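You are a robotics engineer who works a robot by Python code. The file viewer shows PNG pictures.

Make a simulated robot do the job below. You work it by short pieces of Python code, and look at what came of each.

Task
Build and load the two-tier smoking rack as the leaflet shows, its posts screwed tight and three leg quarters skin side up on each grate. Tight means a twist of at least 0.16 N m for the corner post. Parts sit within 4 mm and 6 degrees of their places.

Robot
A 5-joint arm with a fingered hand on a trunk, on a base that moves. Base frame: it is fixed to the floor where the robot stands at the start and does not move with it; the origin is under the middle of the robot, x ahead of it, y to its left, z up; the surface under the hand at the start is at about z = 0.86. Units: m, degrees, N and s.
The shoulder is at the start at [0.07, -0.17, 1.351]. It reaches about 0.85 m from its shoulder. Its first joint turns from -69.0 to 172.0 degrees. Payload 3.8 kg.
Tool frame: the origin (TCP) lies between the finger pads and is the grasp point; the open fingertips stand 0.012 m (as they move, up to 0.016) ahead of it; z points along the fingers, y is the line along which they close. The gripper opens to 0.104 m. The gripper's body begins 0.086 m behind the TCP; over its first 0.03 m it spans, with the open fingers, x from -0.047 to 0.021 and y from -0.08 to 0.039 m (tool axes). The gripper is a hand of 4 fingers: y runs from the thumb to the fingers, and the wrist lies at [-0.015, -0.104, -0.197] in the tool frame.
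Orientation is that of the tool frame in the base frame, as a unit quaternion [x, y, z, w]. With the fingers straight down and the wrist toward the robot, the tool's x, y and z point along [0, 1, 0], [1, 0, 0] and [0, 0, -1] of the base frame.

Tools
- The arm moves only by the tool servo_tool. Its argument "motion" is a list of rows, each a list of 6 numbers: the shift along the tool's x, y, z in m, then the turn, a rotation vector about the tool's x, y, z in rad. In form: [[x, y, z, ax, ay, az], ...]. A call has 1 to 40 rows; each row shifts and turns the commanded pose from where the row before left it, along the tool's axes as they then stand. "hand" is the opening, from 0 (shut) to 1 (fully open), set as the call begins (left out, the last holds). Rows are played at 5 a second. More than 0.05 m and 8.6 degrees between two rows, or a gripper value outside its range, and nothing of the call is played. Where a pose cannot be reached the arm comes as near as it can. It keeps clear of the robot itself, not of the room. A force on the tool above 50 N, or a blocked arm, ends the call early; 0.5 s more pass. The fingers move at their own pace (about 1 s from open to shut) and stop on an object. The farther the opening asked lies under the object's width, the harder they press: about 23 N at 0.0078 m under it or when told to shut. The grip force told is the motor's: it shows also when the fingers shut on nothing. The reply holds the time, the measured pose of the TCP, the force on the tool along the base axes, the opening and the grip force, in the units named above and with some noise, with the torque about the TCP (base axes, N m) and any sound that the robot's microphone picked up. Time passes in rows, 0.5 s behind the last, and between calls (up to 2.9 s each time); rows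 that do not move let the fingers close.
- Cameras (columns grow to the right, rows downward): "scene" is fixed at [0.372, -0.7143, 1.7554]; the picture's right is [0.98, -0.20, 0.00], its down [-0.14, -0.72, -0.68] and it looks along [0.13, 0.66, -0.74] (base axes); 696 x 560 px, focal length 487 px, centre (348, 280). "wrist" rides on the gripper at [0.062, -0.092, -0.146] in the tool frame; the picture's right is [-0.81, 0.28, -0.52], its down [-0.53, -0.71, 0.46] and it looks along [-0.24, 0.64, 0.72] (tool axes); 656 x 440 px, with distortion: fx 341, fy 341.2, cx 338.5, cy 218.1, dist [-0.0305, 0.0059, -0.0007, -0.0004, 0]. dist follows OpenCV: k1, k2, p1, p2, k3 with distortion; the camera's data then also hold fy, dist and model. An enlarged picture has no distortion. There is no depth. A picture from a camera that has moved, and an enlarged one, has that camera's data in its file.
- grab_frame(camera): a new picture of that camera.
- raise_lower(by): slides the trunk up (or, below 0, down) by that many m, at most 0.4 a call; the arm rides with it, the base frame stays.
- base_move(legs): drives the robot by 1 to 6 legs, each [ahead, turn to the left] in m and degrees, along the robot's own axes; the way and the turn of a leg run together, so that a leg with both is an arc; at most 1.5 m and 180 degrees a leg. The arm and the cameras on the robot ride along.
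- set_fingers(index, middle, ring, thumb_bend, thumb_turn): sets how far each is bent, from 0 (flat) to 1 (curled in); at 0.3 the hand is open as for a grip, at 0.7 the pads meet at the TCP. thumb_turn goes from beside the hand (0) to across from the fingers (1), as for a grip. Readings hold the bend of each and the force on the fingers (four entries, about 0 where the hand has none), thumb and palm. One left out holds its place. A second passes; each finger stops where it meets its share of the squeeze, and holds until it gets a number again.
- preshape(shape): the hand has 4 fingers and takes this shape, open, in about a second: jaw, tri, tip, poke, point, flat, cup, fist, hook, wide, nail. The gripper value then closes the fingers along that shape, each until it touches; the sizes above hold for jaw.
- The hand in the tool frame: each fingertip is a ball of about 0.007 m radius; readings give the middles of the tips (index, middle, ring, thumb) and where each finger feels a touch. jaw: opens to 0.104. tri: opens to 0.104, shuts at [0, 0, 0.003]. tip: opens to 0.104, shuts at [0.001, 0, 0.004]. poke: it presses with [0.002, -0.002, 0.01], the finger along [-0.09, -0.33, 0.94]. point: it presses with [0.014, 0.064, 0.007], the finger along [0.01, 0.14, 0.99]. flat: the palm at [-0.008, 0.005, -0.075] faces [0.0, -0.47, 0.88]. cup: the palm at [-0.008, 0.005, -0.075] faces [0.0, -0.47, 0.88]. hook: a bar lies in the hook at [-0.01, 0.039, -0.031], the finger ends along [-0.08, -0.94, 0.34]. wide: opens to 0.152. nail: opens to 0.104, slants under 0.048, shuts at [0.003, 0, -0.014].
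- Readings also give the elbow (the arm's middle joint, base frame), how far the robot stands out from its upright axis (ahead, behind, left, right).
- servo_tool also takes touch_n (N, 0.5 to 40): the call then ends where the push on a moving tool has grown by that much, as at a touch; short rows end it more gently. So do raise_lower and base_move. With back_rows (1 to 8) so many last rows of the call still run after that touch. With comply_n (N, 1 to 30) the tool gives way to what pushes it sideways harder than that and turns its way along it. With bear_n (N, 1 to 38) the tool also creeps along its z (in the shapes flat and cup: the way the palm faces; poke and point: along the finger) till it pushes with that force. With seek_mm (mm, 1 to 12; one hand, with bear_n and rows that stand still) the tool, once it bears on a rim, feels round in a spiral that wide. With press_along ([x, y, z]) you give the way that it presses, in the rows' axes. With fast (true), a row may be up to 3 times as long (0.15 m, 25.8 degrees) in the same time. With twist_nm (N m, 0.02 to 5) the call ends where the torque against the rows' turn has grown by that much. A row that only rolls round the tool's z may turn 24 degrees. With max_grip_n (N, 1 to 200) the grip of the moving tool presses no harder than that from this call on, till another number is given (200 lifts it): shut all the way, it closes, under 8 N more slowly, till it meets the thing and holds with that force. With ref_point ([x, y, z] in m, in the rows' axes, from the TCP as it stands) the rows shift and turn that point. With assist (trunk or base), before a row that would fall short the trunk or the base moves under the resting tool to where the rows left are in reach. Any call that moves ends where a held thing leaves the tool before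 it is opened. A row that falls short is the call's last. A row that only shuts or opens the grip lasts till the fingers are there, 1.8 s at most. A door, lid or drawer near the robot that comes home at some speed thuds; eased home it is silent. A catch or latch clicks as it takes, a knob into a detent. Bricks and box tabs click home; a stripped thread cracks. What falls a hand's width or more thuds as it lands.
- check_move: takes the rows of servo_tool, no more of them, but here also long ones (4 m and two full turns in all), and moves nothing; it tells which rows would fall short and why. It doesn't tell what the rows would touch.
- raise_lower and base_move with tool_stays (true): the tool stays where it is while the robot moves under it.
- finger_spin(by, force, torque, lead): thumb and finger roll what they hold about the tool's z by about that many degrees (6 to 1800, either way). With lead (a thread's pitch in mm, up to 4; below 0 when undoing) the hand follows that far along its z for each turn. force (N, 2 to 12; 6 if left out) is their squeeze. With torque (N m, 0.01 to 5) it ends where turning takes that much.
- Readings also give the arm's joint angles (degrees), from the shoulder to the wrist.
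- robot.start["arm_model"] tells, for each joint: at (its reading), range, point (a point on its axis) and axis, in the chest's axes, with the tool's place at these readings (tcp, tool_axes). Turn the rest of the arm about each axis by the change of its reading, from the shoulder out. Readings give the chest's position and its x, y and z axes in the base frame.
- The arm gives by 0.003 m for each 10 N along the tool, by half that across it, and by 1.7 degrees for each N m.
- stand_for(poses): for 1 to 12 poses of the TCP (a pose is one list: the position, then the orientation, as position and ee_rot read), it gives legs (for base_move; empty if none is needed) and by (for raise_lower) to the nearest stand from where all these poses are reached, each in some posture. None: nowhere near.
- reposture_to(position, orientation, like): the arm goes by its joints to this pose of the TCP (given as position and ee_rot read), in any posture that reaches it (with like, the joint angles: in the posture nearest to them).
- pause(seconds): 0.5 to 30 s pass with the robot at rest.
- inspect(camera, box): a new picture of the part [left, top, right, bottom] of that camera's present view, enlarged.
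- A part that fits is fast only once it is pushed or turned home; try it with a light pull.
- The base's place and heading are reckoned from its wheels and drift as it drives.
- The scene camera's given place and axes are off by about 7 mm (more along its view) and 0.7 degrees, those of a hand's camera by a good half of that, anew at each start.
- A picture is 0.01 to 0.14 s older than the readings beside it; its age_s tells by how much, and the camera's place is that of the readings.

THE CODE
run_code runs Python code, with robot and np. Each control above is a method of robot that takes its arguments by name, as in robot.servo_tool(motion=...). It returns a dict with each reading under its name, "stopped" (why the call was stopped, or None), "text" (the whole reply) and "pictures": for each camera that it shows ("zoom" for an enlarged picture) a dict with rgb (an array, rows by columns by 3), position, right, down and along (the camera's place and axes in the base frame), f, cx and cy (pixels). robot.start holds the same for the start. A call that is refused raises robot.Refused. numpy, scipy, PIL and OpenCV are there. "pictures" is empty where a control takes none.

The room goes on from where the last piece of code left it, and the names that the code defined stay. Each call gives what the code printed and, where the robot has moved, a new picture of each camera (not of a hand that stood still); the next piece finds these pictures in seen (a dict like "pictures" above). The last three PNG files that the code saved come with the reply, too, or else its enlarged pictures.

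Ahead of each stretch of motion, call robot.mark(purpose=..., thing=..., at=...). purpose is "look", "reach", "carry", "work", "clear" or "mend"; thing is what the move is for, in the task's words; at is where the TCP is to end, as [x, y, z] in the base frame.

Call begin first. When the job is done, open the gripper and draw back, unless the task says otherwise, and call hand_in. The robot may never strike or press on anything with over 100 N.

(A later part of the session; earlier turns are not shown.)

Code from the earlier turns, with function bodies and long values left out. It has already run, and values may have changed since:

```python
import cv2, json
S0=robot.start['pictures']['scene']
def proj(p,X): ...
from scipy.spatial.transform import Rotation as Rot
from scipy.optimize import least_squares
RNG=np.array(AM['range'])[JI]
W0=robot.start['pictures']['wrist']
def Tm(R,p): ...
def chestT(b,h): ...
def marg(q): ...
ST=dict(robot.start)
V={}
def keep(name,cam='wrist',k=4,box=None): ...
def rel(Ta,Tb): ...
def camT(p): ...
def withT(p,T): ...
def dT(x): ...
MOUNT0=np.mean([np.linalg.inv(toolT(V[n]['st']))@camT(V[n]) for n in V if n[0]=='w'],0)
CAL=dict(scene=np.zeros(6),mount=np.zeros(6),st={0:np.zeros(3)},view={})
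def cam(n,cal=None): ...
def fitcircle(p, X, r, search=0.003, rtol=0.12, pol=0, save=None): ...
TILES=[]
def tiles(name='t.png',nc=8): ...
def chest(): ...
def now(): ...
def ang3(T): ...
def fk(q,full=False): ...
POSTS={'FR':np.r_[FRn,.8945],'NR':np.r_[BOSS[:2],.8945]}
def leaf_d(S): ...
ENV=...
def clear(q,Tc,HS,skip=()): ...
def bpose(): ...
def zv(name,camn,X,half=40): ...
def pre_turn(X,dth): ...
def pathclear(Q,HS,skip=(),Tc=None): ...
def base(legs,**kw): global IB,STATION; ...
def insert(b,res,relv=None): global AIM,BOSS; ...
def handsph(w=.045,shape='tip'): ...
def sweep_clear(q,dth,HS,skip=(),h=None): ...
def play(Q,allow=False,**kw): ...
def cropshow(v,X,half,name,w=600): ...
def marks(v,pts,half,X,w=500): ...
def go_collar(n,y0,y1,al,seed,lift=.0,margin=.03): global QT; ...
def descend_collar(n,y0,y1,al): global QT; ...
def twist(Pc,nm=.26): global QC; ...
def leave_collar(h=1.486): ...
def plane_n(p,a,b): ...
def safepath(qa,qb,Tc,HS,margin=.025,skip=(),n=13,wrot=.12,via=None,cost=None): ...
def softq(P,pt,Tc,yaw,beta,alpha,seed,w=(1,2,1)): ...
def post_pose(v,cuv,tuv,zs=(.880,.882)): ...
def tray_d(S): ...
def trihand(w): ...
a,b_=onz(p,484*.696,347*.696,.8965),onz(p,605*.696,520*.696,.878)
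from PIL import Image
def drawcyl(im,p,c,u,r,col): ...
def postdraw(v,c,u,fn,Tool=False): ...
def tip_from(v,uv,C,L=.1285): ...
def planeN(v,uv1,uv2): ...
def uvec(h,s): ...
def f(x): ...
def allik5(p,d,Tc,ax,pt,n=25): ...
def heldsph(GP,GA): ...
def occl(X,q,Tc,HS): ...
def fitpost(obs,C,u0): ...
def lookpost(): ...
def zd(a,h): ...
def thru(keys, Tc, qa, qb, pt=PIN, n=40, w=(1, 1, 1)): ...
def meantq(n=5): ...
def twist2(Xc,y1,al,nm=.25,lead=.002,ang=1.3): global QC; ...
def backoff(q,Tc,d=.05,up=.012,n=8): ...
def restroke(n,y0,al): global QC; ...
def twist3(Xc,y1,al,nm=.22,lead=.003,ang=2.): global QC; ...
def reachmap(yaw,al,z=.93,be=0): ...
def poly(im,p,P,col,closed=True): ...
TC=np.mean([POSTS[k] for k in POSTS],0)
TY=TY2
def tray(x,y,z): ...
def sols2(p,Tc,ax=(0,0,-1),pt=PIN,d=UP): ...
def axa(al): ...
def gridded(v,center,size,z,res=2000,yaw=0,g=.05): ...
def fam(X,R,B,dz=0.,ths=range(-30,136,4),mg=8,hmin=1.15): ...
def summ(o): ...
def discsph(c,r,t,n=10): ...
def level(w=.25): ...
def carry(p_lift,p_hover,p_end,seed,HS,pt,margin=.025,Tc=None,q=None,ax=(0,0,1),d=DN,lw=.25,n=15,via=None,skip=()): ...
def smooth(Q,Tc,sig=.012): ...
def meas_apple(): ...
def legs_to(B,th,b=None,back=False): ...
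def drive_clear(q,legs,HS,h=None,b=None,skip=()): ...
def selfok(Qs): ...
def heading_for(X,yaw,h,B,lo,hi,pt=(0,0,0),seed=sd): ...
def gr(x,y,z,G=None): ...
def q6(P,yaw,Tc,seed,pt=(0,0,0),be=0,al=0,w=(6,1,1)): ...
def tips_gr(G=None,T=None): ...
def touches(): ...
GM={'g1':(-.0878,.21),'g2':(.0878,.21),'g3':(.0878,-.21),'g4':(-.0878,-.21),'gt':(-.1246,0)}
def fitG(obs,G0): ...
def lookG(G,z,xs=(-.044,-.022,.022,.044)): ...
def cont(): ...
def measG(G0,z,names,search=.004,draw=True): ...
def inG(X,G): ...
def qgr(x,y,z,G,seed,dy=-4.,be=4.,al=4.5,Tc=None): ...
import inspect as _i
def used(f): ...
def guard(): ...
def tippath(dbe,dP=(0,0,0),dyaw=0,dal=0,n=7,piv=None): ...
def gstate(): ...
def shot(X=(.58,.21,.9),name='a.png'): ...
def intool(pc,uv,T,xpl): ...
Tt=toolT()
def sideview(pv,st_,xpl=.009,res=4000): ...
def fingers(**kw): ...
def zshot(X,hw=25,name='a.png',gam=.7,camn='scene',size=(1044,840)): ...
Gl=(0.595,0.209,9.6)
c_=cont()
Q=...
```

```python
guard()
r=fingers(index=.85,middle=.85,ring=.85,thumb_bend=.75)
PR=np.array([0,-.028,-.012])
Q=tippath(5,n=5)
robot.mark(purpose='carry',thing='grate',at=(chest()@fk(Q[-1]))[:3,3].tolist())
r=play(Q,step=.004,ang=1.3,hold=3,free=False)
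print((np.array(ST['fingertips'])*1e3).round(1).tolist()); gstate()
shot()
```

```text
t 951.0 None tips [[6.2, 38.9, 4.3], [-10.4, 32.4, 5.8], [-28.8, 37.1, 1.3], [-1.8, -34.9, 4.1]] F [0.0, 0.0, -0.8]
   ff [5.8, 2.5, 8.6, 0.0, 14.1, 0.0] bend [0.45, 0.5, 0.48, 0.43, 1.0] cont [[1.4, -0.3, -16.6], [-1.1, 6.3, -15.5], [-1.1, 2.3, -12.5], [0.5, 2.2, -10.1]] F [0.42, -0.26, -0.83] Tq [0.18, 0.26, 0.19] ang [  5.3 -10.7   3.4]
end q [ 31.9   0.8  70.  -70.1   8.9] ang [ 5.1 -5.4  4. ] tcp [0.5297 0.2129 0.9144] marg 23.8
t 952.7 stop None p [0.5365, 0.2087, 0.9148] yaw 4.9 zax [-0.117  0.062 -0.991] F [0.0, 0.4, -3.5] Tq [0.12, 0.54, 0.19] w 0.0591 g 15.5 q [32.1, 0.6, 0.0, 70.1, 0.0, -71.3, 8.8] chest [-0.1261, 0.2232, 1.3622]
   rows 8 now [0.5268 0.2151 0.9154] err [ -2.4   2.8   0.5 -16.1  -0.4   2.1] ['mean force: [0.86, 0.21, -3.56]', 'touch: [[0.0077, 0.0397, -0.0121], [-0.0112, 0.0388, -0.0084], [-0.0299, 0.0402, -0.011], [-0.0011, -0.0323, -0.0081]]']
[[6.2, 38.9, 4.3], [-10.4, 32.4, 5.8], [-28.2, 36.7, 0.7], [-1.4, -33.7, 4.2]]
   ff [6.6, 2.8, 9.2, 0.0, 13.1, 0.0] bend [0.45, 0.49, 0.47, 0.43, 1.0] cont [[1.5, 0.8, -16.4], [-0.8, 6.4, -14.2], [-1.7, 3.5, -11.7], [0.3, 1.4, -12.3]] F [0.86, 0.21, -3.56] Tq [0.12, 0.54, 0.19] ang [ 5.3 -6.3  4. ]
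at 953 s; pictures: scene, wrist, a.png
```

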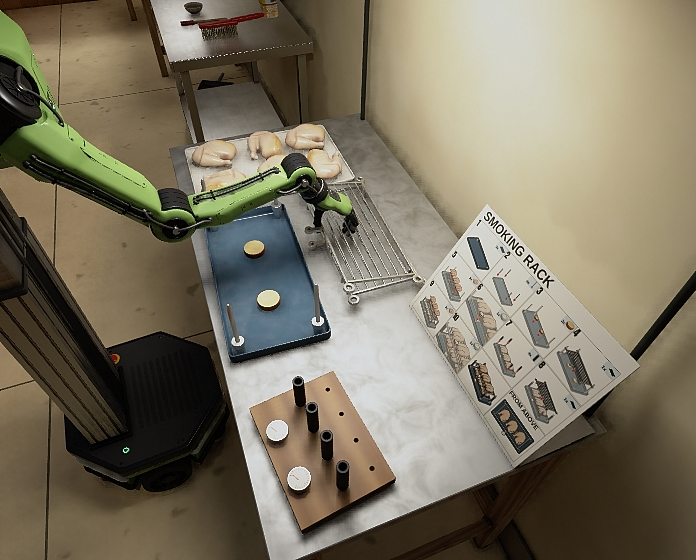

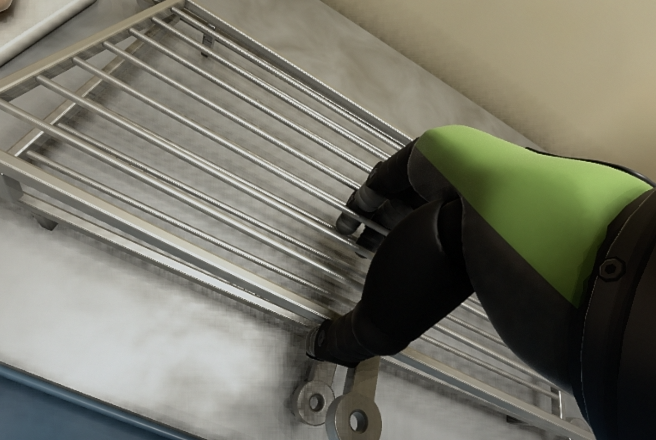

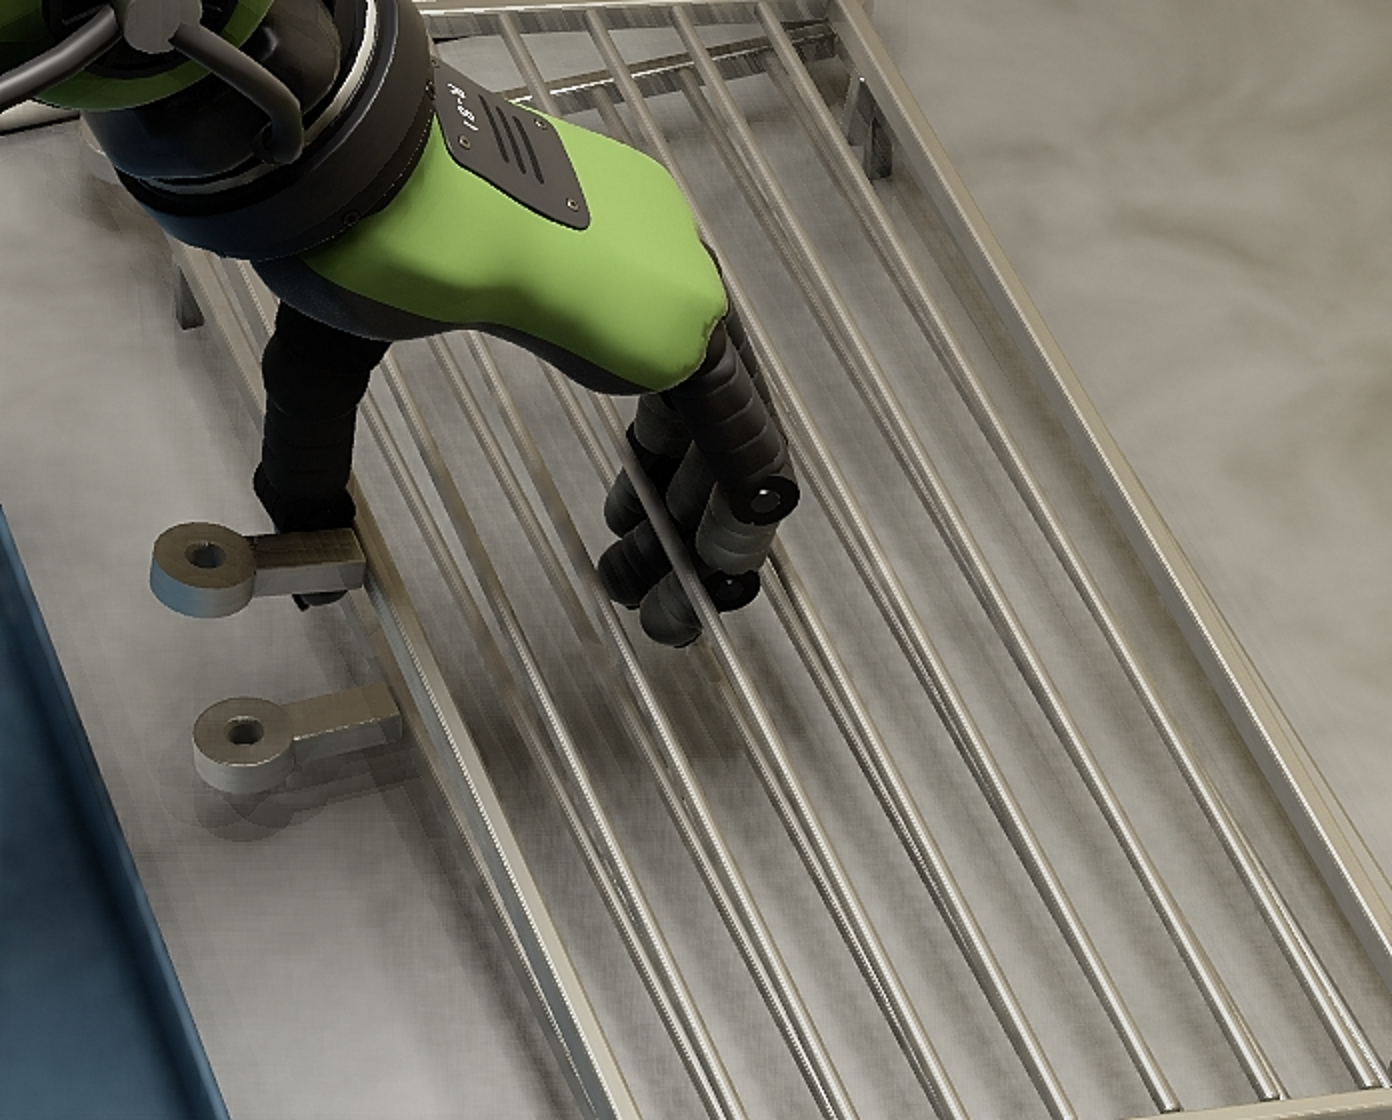

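```python
guard()
Q=tippath(9,dP=(0,0,.004),n=7)
robot.mark(purpose='carry',thing='grate',at=(chest()@fk(Q[-1]))[:3,3].tolist())
r=play(Q,step=.004,ang=1.6,hold=3,free=False)
print((np.array(ST['fingertips'])*1e3).round(1).tolist()); gstate()
shot()
```

```text
end q [ 26.3   0.9  77.7 -63.3   9.1] ang [5.1 3.5 5.1] tcp [0.5316 0.2133 0.9227] marg 23.9
t 954.8 stop None p [0.5382, 0.2077, 0.9233] yaw 4.9 zax [ 0.027  0.092 -0.995] F [-1.1, -1.1, -3.0] Tq [0.08, 0.53, 0.06] w 0.0571 g 16.9 q [26.8, 0.8, 0.0, 77.8, 0.0, -65.0, 8.9] chest [-0.1265, 0.2231, 1.3622]
   rows 10 now [0.5298 0.2138 0.9246] err [ -0.8   1.7   1.9 -19.6   2.9   1.1] ['mean force: [-0.67, -0.09, -3.25]', 'touch: [[0.0071, 0.0381, -0.004], [-0.0104, 0.0377, -0.0066], [-0.0287, 0.0394, -0.01], [-0.0006, -0.0333, -0.0143]]']
[[6.2, 38.9, 4.3], [-10.4, 32.4, 5.8], [-29.4, 36.1, 1.0], [-0.8, -31.9, 4.6]]
   ff [6.3, 4.1, 8.1, 0.1, 15.2, 0.1] bend [0.45, 0.49, 0.48, 0.44, 1.0] cont [[0.9, -0.8, -8.3], [0.0, 5.3, -12.4], [0.7, 3.3, -11.0], [0.2, -1.4, -18.9]] F [-0.67, -0.09, -3.25] Tq [0.08, 0.53, 0.06] ang [5.3 2.3 5. ]
at 955 s; pictures: scene, wrist, a.png
```

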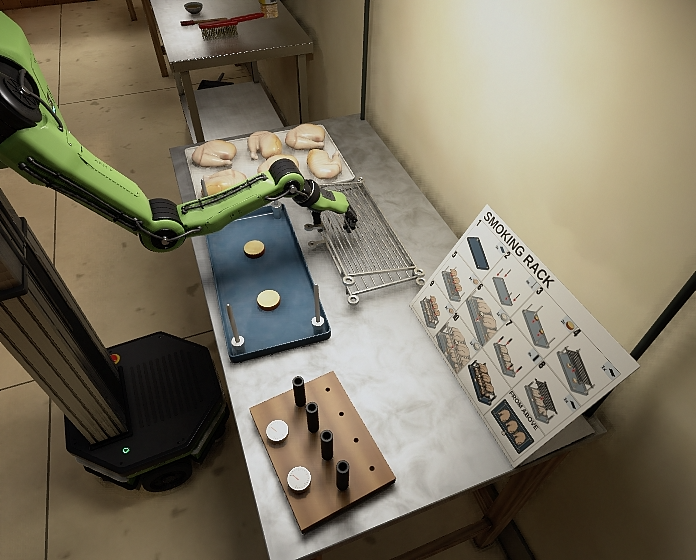

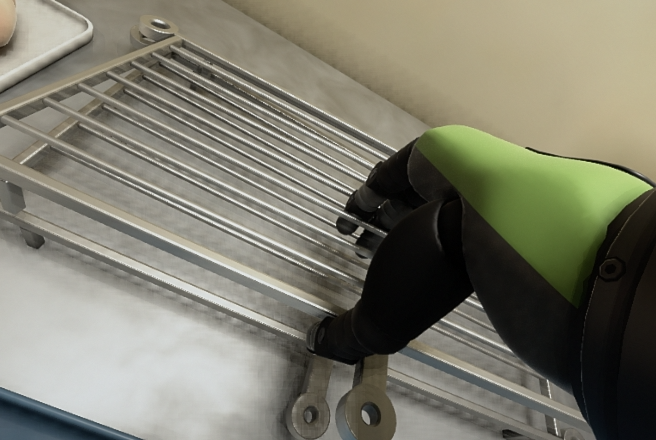

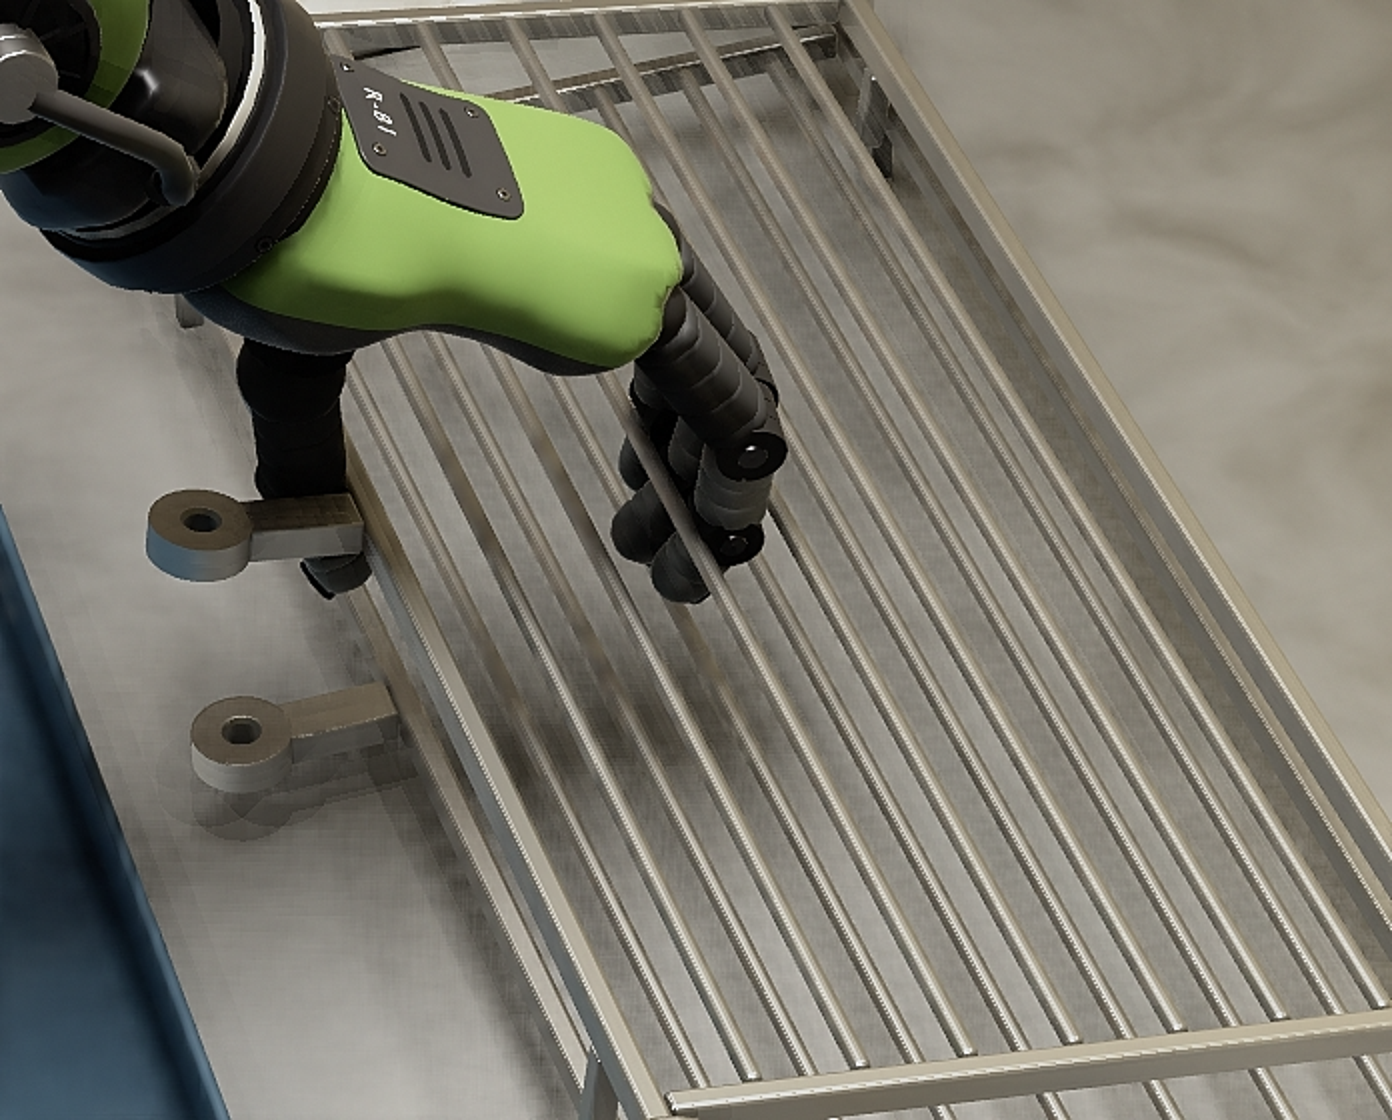

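```python
zshot(gr(.07,.17,.90,Gl),25,'b.png'); zshot(gr(.03,-.19,.90,Gl),50,'a.png',size=(1392,0))
m_=meantq(2); gstate()
zshot(gr(.075,.18,.895,Gl),60,'c.png',camn='wrist')
```

```text
955.8 [-1.    -0.65  -3.4    0.115  0.515  0.085] [0.4   0.15  0.1   0.005 0.005 0.025] ['mean force: [-0.82, -0.36, -2.78]', 'touch: [[0.0069, 0.0381, -0.0037], [-0.0104, 0.0384, -0.0063], [-0.0299, 0.0402, -0.0103], [-0.0005, -0.0329, -0.0138]]']
   ff [6.2, 4.1, 8.1, 0.0, 15.3, 0.0] bend [0.45, 0.49, 0.48, 0.44, 1.0] cont [[0.7, -0.8, -8.0], [0.0, 6.0, -12.1], [-0.5, 4.1, -11.3], [0.3, -1.0, -18.4]] F [-0.82, -0.36, -2.78] Tq [0.12, 0.51, 0.06] ang [5.3 2.3 5. ]
at 956 s; pictures: scene, wrist, b.png, a.png, c.png
```

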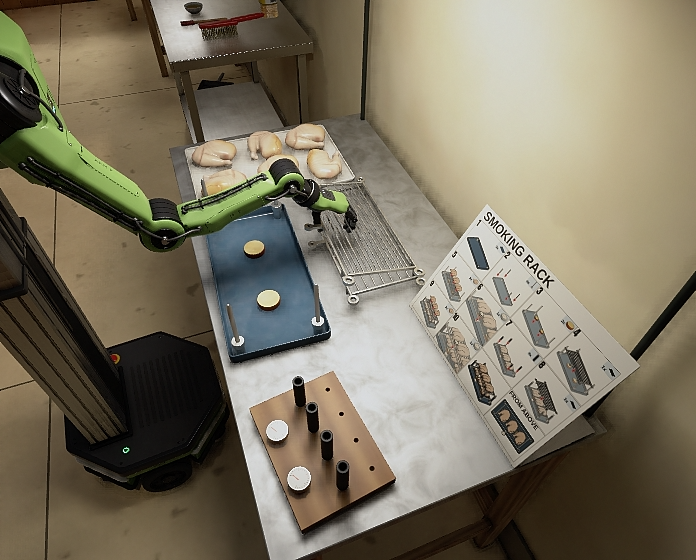

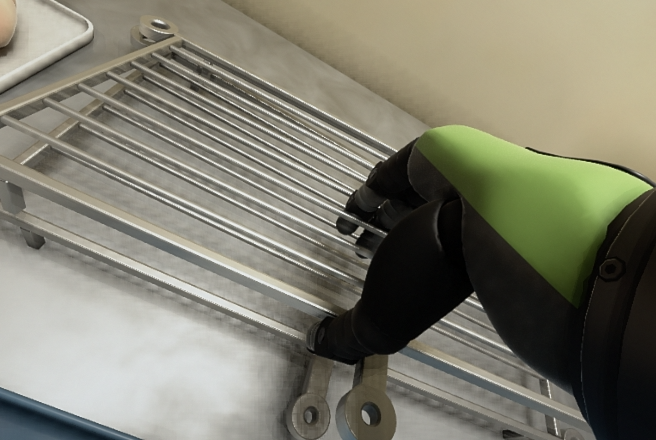

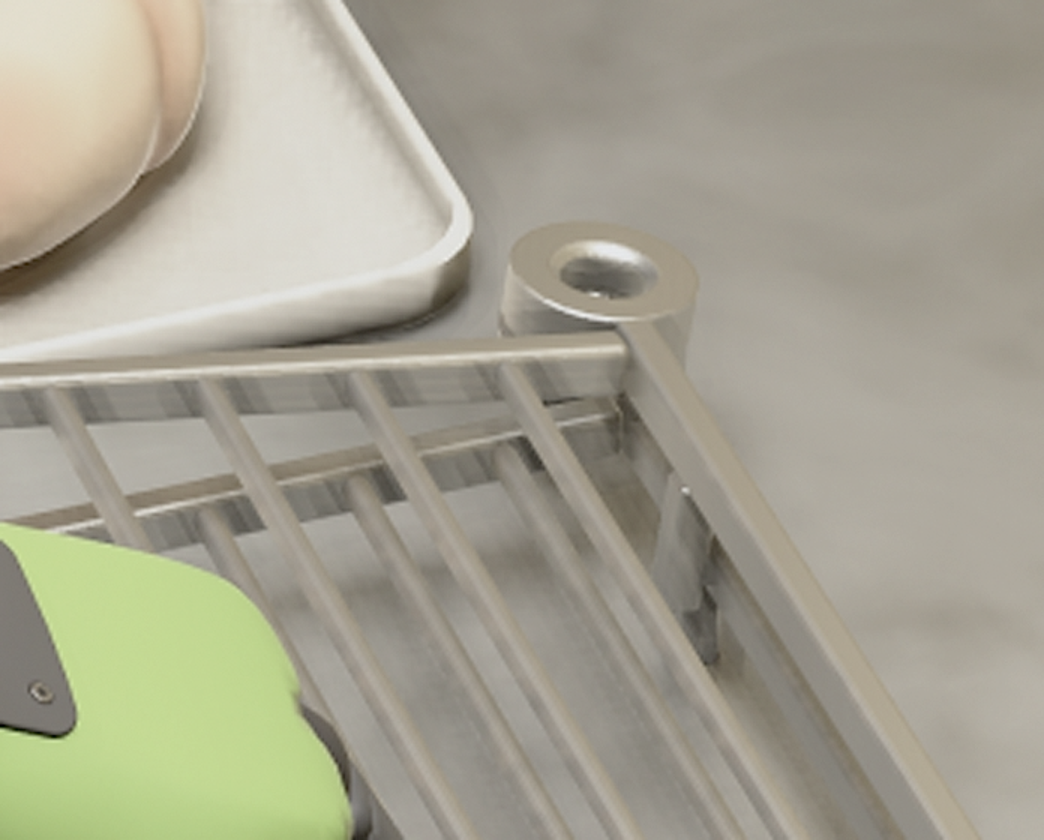

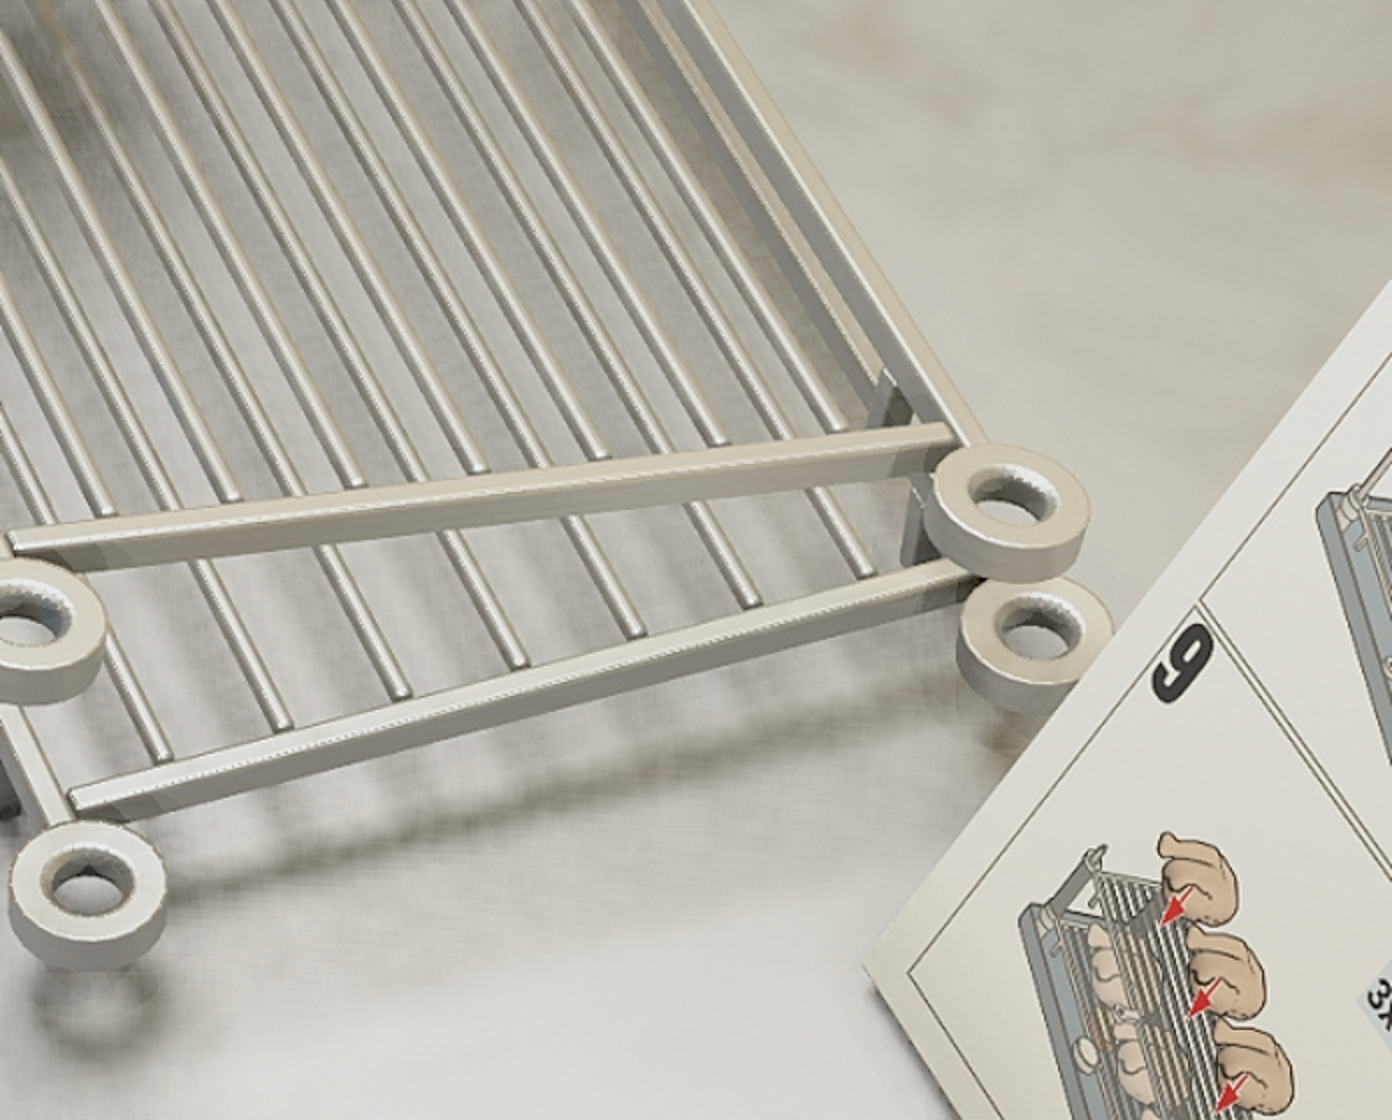

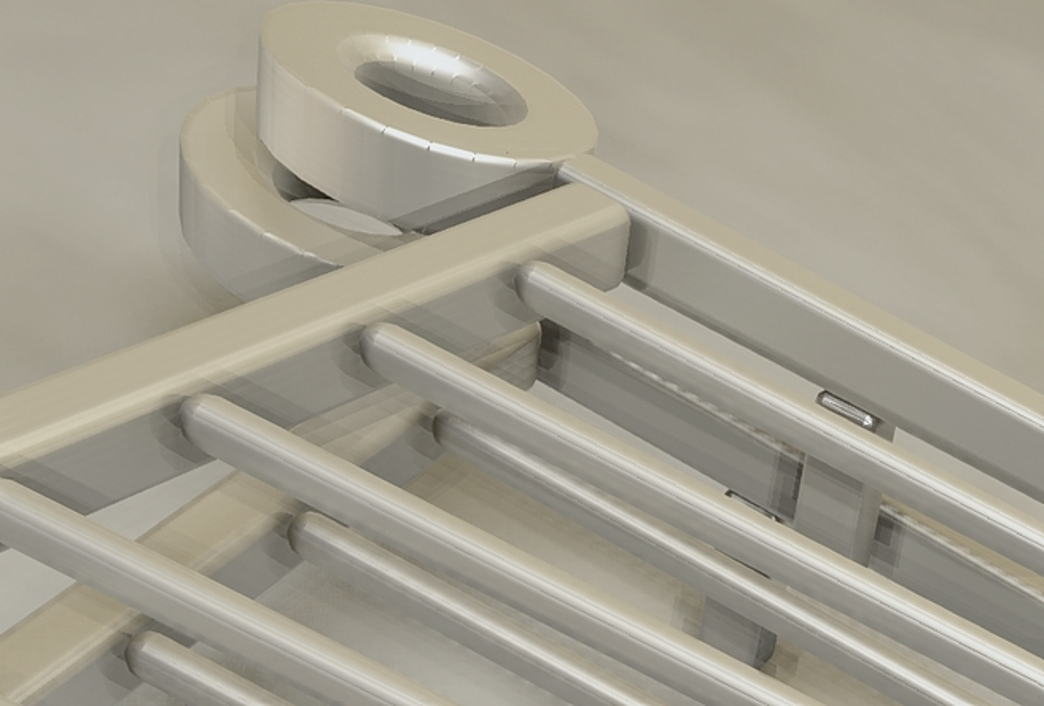

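```python
def fitc3(p,C,Rm,r,search=.004,rtol=.03):
    # circle on the plane (C,Rm) seen in p
    p2=dict(p); Ti=np.linalg.inv(Tm(Rm,C))
    p2['position']=Ti[:3,:3]@np.array(p['position'])+Ti[:3,3]
    for k in('right','down','along'): p2[k]=Ti[:3,:3]@np.array(p[k])
    c,rr,s,vis=fitcircle(p2,np.zeros(3),r,search,rtol)
    return Rm@c+C,rr,s,vis
def gpose(x): return Tm(Rot.from_euler('ZYX',x[3:],degrees=True).as_matrix(),x[:3])   # top plane centre; yaw, pitch(+far down), roll(+left up)
def gpt(x,n): return (gpose(x)@np.r_[GM[n],0,1])[:3]
def gvec(T): return np.r_[T[:3,3],Rot.from_matrix(T[:3,:3]).as_euler('ZYX',degrees=True)]
def gviews(x,sc=('g2','g3','g4','gt'),wr=('g2','gt')):
    out=[]
    for n in sc: zv('gv_s'+n,'scene',gpt(x,n)); out.append(('gv_s'+n,n))
    for n in wr: zv('gv_w'+n,'wrist',gpt(x,n),45); out.append(('gv_w'+n,n))
    return out
def gfit(x,views,search=(.006,.002),prior=(.01,.01,.01,3,4,4)):
    x=np.array(x,float); x0=x.copy()
    for it,se in enumerate(search):
        ob=[]; TILES.clear()
        for vn,n in views:
            p=cam(vn); c,rr,s,vis=fitc3(p,gpt(x,n),gpose(x)[:3,:3],.013 if n!='gt' else .0109,se)
            cv2.putText(vis,vn+' %.1f %.2f'%(rr*1e3,s),(2,12),0,.4,(0,255,0)); TILES.append(vis); ob.append((p,n,proj(p,c)[0],np.linalg.norm(c-p['position'])/p['f']))
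        f=lambda y:np.r_[np.concatenate([(proj(p,gpt(y,n))[0]-uv)*sc/.0005 for p,n,uv,sc in ob]),(y-x0)/prior]
        s=least_squares(f,x,x_scale=[.001]*3+[.3]*3,loss='soft_l1'); x=s.x
    print('grate',x.round(4),'res mm',(s.fun[:-6]*.5).round(1)); tiles('t.png'); return x
xg=np.array([.585,.208,.922,8.5,9.5,-2.3])
def gdraw(x,name='a.png',camn='scene'):
    p=keep('gd',camn,2 if camn=='wrist' else 3,box=None if camn=='wrist' else [200,120,470,380]); p=cam('gd'); im=np.clip(p['rgb'],0,255).astype(np.uint8).copy(); T=gpose(x); th=np.linspace(0,6.283,30)
    for n in GM:
        r=.013 if n!='gt' else .0109; poly(im,p,[(T@np.r_[GM[n][0]+r*np.cos(t),GM[n][1]+r*np.sin(t),0,1])[:3] for t in th],(255,0,0))
    Image.fromarray(im).save(name)
gdraw(xg); gdraw(xg,'b.png','wrist')
```

```text
at 956 s; pictures: a.png, b.png
```

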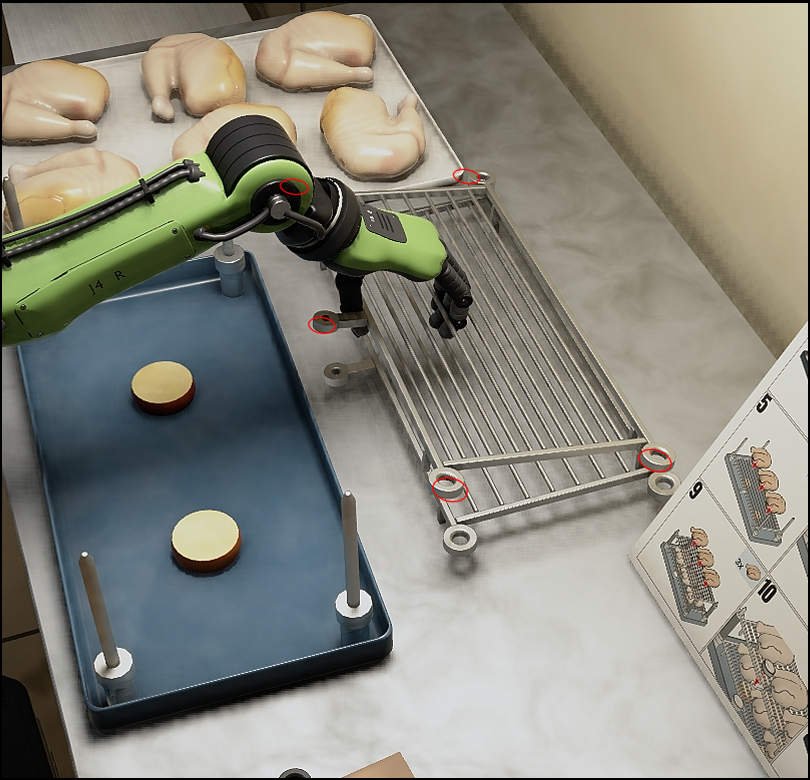

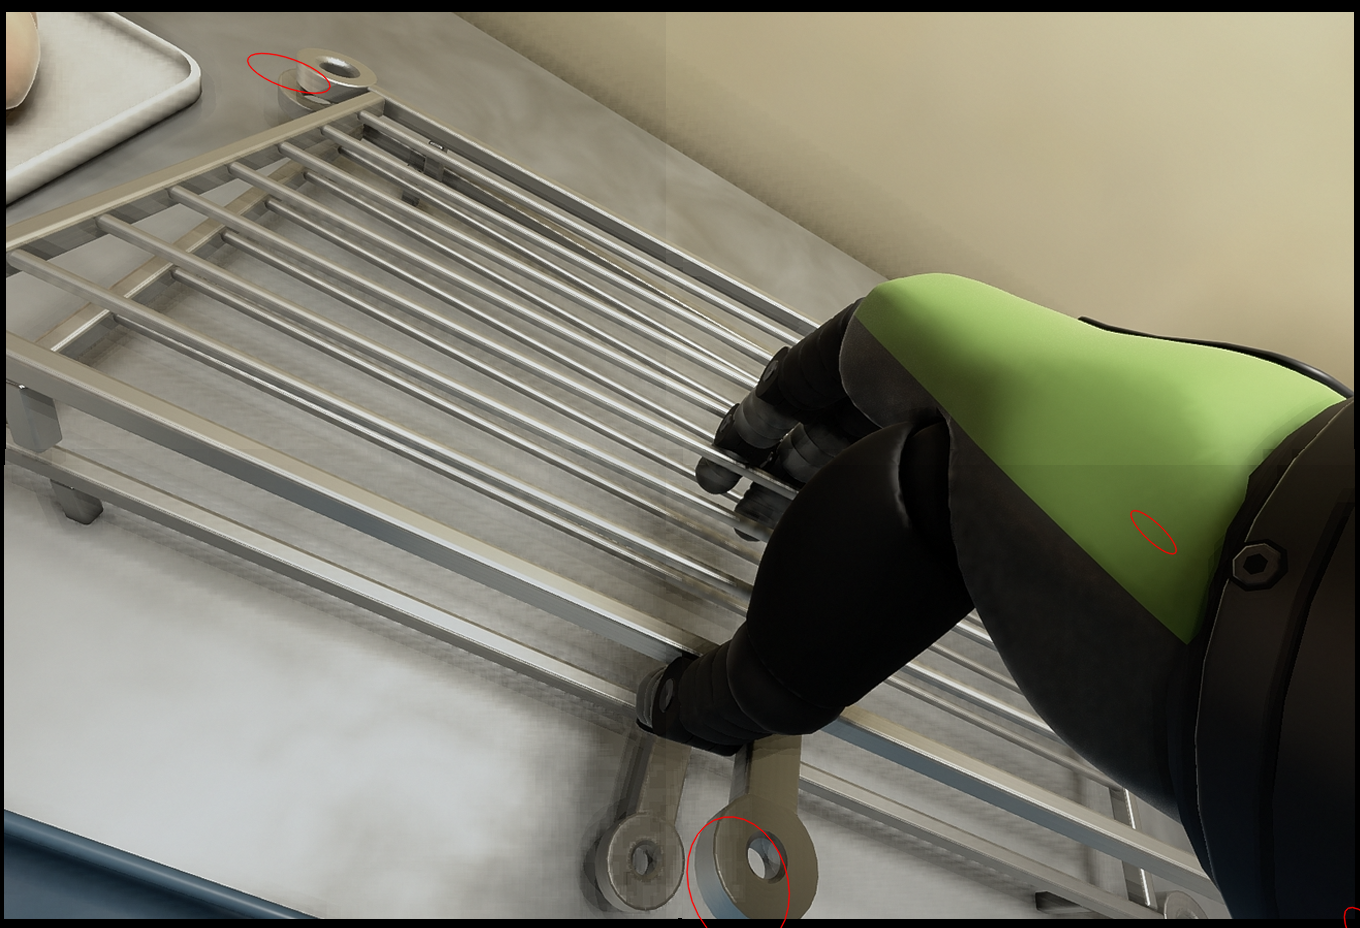

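```python
pw=cam('gd')
# initial PnP from hand-read pixels
ps=V['gd']
keep('gds','scene',3,box=[200,120,470,380]); psc=cam('gds')
ob=[(psc,'g2',(480,177)),(psc,'g3',(657,455)),(psc,'g4',(447,478)),(psc,'gt',(324,318)),(pw,'g2',(337,68)),(pw,'gt',(771,858))]
s_=least_squares(lambda y:np.concatenate([proj(p,gpt(y,n))[0]-uv for p,n,uv in ob]),xg,x_scale=[.001]*3+[.3]*3); print(s_.x.round(4),s_.fun.round(1))
xg=s_.x; vw=gviews(xg); xg=gfit(xg,vw,search=(.003,.0015))
for n in GM: print(n,gpt(xg,n))
GH=np.linalg.inv(now())@gpose(xg); print(GH.round(4))
```

```text
[ 0.5893  0.2019  0.9319  6.0973  8.7111 -4.2017] [ 0.9 -0.5  0.6 -0.7 -1.8  1.1  1.  -0.2 -0.7  0.4  0.2 -0.1]
grate [ 0.59    0.2023  0.9323  6.083   8.2992 -4.168 ] res mm [-0.2 -0.3 -0.2 -0.1 -0.2  0.1 -0.   0.2  0.1  0.2  0.2 -0.5]
g1 [0.4792 0.4011 0.9298]
g2 [0.652  0.4196 0.9045]
g3 [0.7008 0.0035 0.9347]
g4 [ 0.528  -0.0149  0.96  ]
gt [0.4674 0.1893 0.9502]
[[-0.0022  0.9872  0.1592 -0.0164]
 [ 0.9827 -0.0274  0.183   0.0591]
 [ 0.1851  0.1569 -0.9701 -0.0067]
 [ 0.      0.      0.      1.    ]]
at 956 s; pictures: t.png
```

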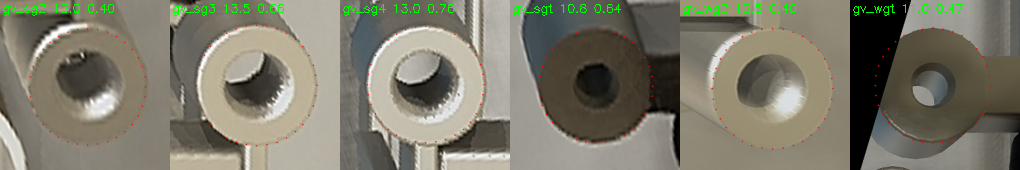

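```python
guard()
robot.mark(purpose='carry',thing='grate',at=now()[:3,3].tolist())
r=fingers(index=.9,middle=.9)
def gmeas(x=None,sc=('g2','g3','g4','gt'),wr=('g2','gt'),search=(.006,.002)):
    global xg,GH
    x=gvec(now()@GH) if x is None else x
    xg=gfit(x,gviews(x,sc,wr),search=search); GH=np.linalg.inv(now())@gpose(xg)
    print('   eyelets',{n:gpt(xg,n).round(4).tolist() for n in GM}); return xg
gmeas(search=(.008,.004,.0015))
```

```text
t 956.7 None tips [[5.8, 38.3, 5.0], [-12.0, 30.6, 7.5], [-29.2, 34.7, 0.4], [-0.6, -33.8, 3.8]] F [-0.1, 0.3, -3.8]
   ff [8.0, 7.2, 7.4, 0.0, 18.8, 0.1] bend [0.46, 0.51, 0.49, 0.43, 1.0] cont [[0.9, -2.3, -8.8], [1.2, 6.8, -14.4], [-0.1, 2.4, -9.6], [-0.1, 0.0, -20.0]] F [-0.27, -0.04, -3.29] Tq [0.12, 0.47, 0.02] ang [5.2 2.2 5. ]
grate [ 0.5888  0.2017  0.9315  5.6555  8.5664 -3.6291] res mm [-0.4 -0.2 -0.2 -0.1 -0.1  0.  -0.1  0.3  0.2  0.1  0.1 -0.7]
   eyelets {'g1': [0.4797, 0.4015, 0.9314], 'g2': [0.6525, 0.4186, 0.9052], 'g3': [0.6978, 0.0019, 0.9315], 'g4': [0.525, -0.0152, 0.9577], 'gt': [0.4661, 0.1896, 0.95]}
at 957 s; pictures: scene, wrist, t.png
```

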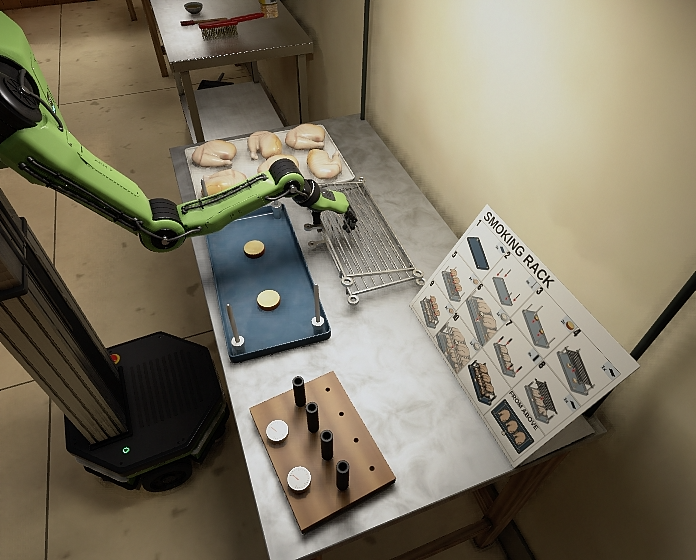

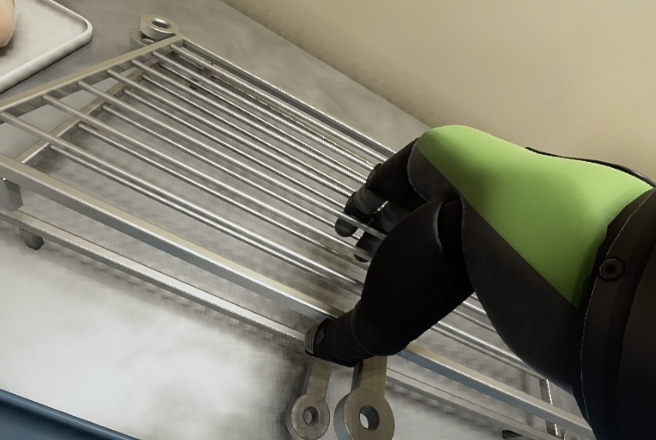

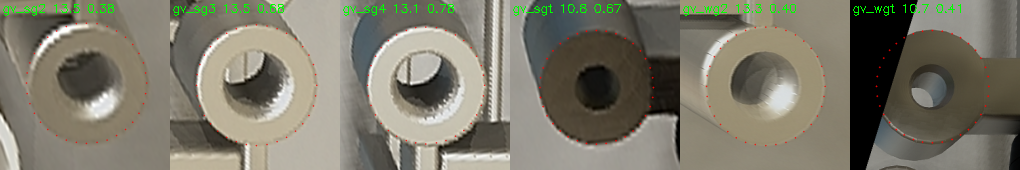

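```python
guard()
PR=np.array([0,-.028,-.017])
Q=tippath(4,dP=(0,0,.002),n=5)
robot.mark(purpose='carry',thing='grate',at=(chest()@fk(Q[-1]))[:3,3].tolist())
r=play(Q,step=.004,ang=1.2,hold=3,free=False)
print((np.array(ST['fingertips'])*1e3).round(1).tolist()); gstate()
print('rigid',gvec(now()@GH).round(4))
gmeas(search=(.012,.005,.0015))
```

```text
end q [ 24.1   0.9  80.4 -59.8   9.1] ang [5.1 7.4 5.6] tcp [0.5327 0.2135 0.9267] marg 23.9
t 958.4 stop None p [0.5384, 0.2083, 0.9269] yaw 4.8 zax [ 0.098  0.105 -0.99 ] F [0.2, 1.3, -8.4] Tq [0.11, 0.48, 0.01] w 0.0573 g 20.2 q [24.3, 0.8, 0.0, 80.7, 0.0, -61.4, 9.1] chest [-0.1263, 0.2232, 1.3622]
   rows 8 now [0.5298 0.2141 0.9276] err [ -0.9   2.7   1.1 -19.1   0.7  -1.2] ['mean force: [0.04, 0.06, -9.25]', 'touch: [[0.007, 0.0356, -0.0037], [-0.0112, 0.0372, -0.0057], [-0.0285, 0.0366, -0.0093], [-0.0011, -0.0339, -0.0171]]']
[[5.8, 38.3, 5.0], [-10.7, 29.7, 6.6], [-29.2, 34.7, 0.4], [-0.6, -33.8, 3.8]]
   ff [8.0, 6.6, 6.8, 0.0, 18.9, 0.1] bend [0.46, 0.51, 0.49, 0.44, 1.0] cont [[1.2, -2.7, -8.7], [-0.5, 7.5, -12.3], [0.7, 1.9, -9.7], [-0.5, -0.1, -20.9]] F [0.04, 0.06, -9.25] Tq [0.11, 0.48, 0.01] ang [5.2 6.3 5.6]
rigid [ 0.5882  0.2019  0.939   5.724   4.501  -3.0976]
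grate [ 0.5885  0.2022  0.9384  5.6337  4.9908 -4.0586] res mm [-0.5  0.2 -0.3 -0.1 -0.1  0.1 -0.   0.3  0.2 -0.1  0.1 -1.4]
   eyelets {'g1': [0.4796, 0.4019, 0.9312], 'g2': [0.6537, 0.4191, 0.916], 'g3': [0.6974, 0.0024, 0.9456], 'g4': [0.5233, -0.0148, 0.9609], 'gt': [0.4649, 0.19, 0.9493]}
at 958 s; pictures: scene, wrist, t.png
```

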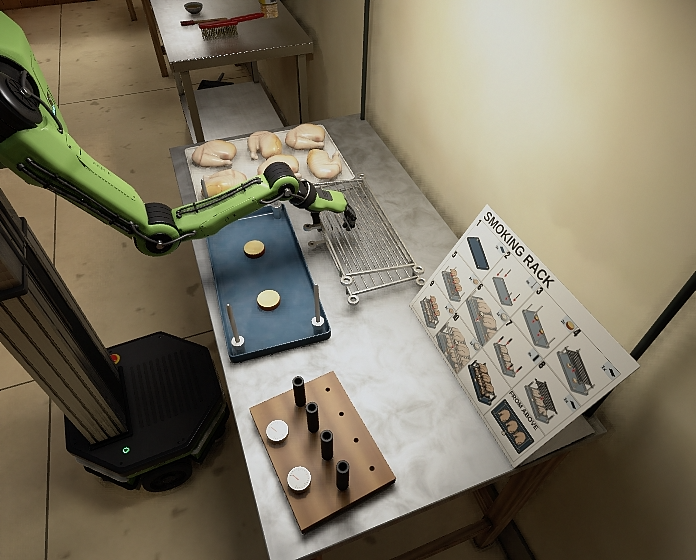

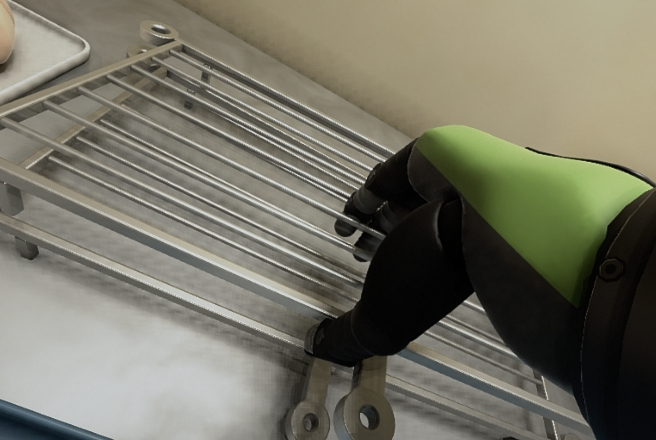

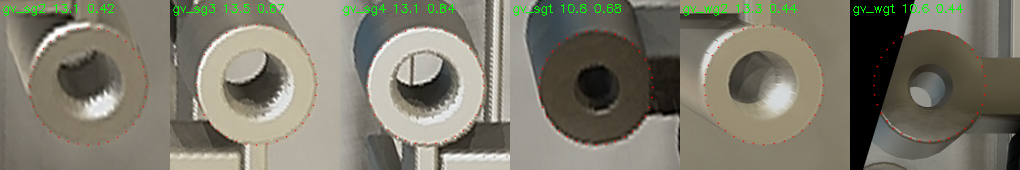

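```python
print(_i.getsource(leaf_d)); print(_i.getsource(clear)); print(ENV.keys()); print(POSTS, RNG)
def gcloud():
    P=[]
    for n in GM: P.append([*GM[n],-.005,.0135])
    for x in np.linspace(-.083,.083,9):
        for y in(-.195,.195): P.append([x,y,-.005,.006])
    for y in np.linspace(-.19,.19,20):
        for x in(-.083,.083): P.append([x,y,-.005,.006])
    for x in(-.082,.082):
        for y in(-.165,.165): P.append([x,y,-.022,.006])
    return np.array(P)
GCL=gcloud()
def gclear(Tg,keys):
    P=GCL[:,:3]@Tg[:3,:3].T+Tg[:3,3]; return {k:round(float((ENV[k](P)-GCL[:,3]).min()),3) for k in keys}
print(gclear(gpose(xg),['leaf','wall']))
def solveB(Tt,bxy,h,seed,th0=6):
    def f(y):
        T=chestT((bxy[0],bxy[1],y[5]),h)@fk(y[:5]); return rel(T,Tt)*[1e3,1e3,1e3,200,200,200]
    s=least_squares(f,np.r_[seed,th0]); return s.x[:5],s.x[5],np.abs(s.fun).max()
b_=bpose(); print(b_)
Tt=gpose([TC[0],TC[1],1.072,TY,0,0])@np.linalg.inv(GH); print(ang3(Tt),Tt[:3,3])
for h in (1.487,1.46):
    q_,th_,e_=solveB(Tt,b_[:2],h,[-15,0,120,-60,0]); print(h,q_.round(1),round(th_,2),e_,marg(q_))
```

```text
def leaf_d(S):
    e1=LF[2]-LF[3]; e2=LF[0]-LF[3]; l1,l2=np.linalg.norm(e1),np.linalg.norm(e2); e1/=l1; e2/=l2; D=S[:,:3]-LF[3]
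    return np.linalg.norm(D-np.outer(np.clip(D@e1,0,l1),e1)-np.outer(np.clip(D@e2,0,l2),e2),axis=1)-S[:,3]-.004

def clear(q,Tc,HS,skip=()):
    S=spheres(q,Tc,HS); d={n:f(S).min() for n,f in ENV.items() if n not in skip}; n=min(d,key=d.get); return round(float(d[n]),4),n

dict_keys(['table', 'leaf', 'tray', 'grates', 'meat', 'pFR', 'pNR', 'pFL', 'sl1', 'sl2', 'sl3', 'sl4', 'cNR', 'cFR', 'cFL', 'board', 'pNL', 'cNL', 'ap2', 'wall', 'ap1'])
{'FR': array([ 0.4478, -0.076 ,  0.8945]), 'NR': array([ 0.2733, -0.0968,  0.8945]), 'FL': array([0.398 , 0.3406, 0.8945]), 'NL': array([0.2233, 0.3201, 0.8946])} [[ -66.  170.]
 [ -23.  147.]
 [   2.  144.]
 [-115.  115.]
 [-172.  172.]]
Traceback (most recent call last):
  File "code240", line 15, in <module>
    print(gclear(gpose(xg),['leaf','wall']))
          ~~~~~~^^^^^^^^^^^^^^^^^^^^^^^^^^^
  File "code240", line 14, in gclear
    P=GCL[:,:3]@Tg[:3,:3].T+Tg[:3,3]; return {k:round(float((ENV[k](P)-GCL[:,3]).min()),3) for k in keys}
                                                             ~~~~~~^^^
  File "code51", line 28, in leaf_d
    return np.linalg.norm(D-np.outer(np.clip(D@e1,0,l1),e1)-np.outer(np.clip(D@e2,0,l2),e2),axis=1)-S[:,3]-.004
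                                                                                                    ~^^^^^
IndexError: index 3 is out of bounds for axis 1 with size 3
at 958 s; pictures: none, as the robot has not moved
```

```python
def gclear(Tg,keys):
    P=np.c_[GCL[:,:3]@Tg[:3,:3].T+Tg[:3,3],GCL[:,3]]; return {k:round(float(ENV[k](P).min()),3) for k in keys}
print(gclear(gpose(xg),['leaf','wall']))
def solveB(Tt,bxy,h,seed,th0=6):
    def f(y):
        T=chestT((bxy[0],bxy[1],y[5]),h)@fk(y[:5]); return rel(T,Tt)*[1e3,1e3,1e3,200,200,200]
    s=least_squares(f,np.r_[seed,th0]); return s.x[:5],s.x[5],np.abs(s.fun).max()
b_=bpose(); print(b_,chest()[:3,3])
Tt=gpose([TC[0],TC[1],1.072,TY,0,0])@np.linalg.inv(GH); print(ang3(Tt),Tt[:3,3])
for h in (1.487,1.46):
    q_,th_,e_=solveB(Tt,b_[:2],h,[-15,0,120,-60,0]); print(h,q_.round(1),round(th_,2),e_,marg(q_))
# turn first?
Tc=chest(); Q=tippath(5,dP=(0,0,.006))
for th in (12.7,11,9,7,5,3):
    Tg=chestT((b_[0],b_[1],th),1.487)@fk(Q[-1])@GH; print(th,gclear(Tg,['leaf','wall']))
```

```text
{'leaf': 0.022, 'wall': 0.155}
(np.float64(-0.13573016063238405), np.float64(0.2255414085858216), np.float64(12.715995869668227)) [-0.1357  0.2255  1.3622]
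(np.float64(5.546372812406838), np.float64(11.21845019780157), np.float64(9.758443805580837)) [0.2777 0.1339 1.0575]
1.487 [-32.9  27.  133.8 -52.9  43. ] 21.34 6.106226635438361e-12 10.246944188438562
1.46 [-33.5  32.2 138.8 -57.7  48.7] 22.13 1.6209256159527285e-11 5.229766420431332
end q [ 21.5   0.9  83.7 -55.5   9.1] ang [ 5.1 12.3  6.2] tcp [0.5337 0.2138 0.9353] marg 23.9
12.7 {'leaf': 0.059, 'wall': 0.15}
11 {'leaf': 0.061, 'wall': 0.149}
9 {'leaf': 0.073, 'wall': 0.148}
7 {'leaf': 0.081, 'wall': 0.149}
5 {'leaf': 0.094, 'wall': 0.15}
3 {'leaf': 0.1, 'wall': 0.152}
at 958 s; pictures: none, as the robot has not moved
```

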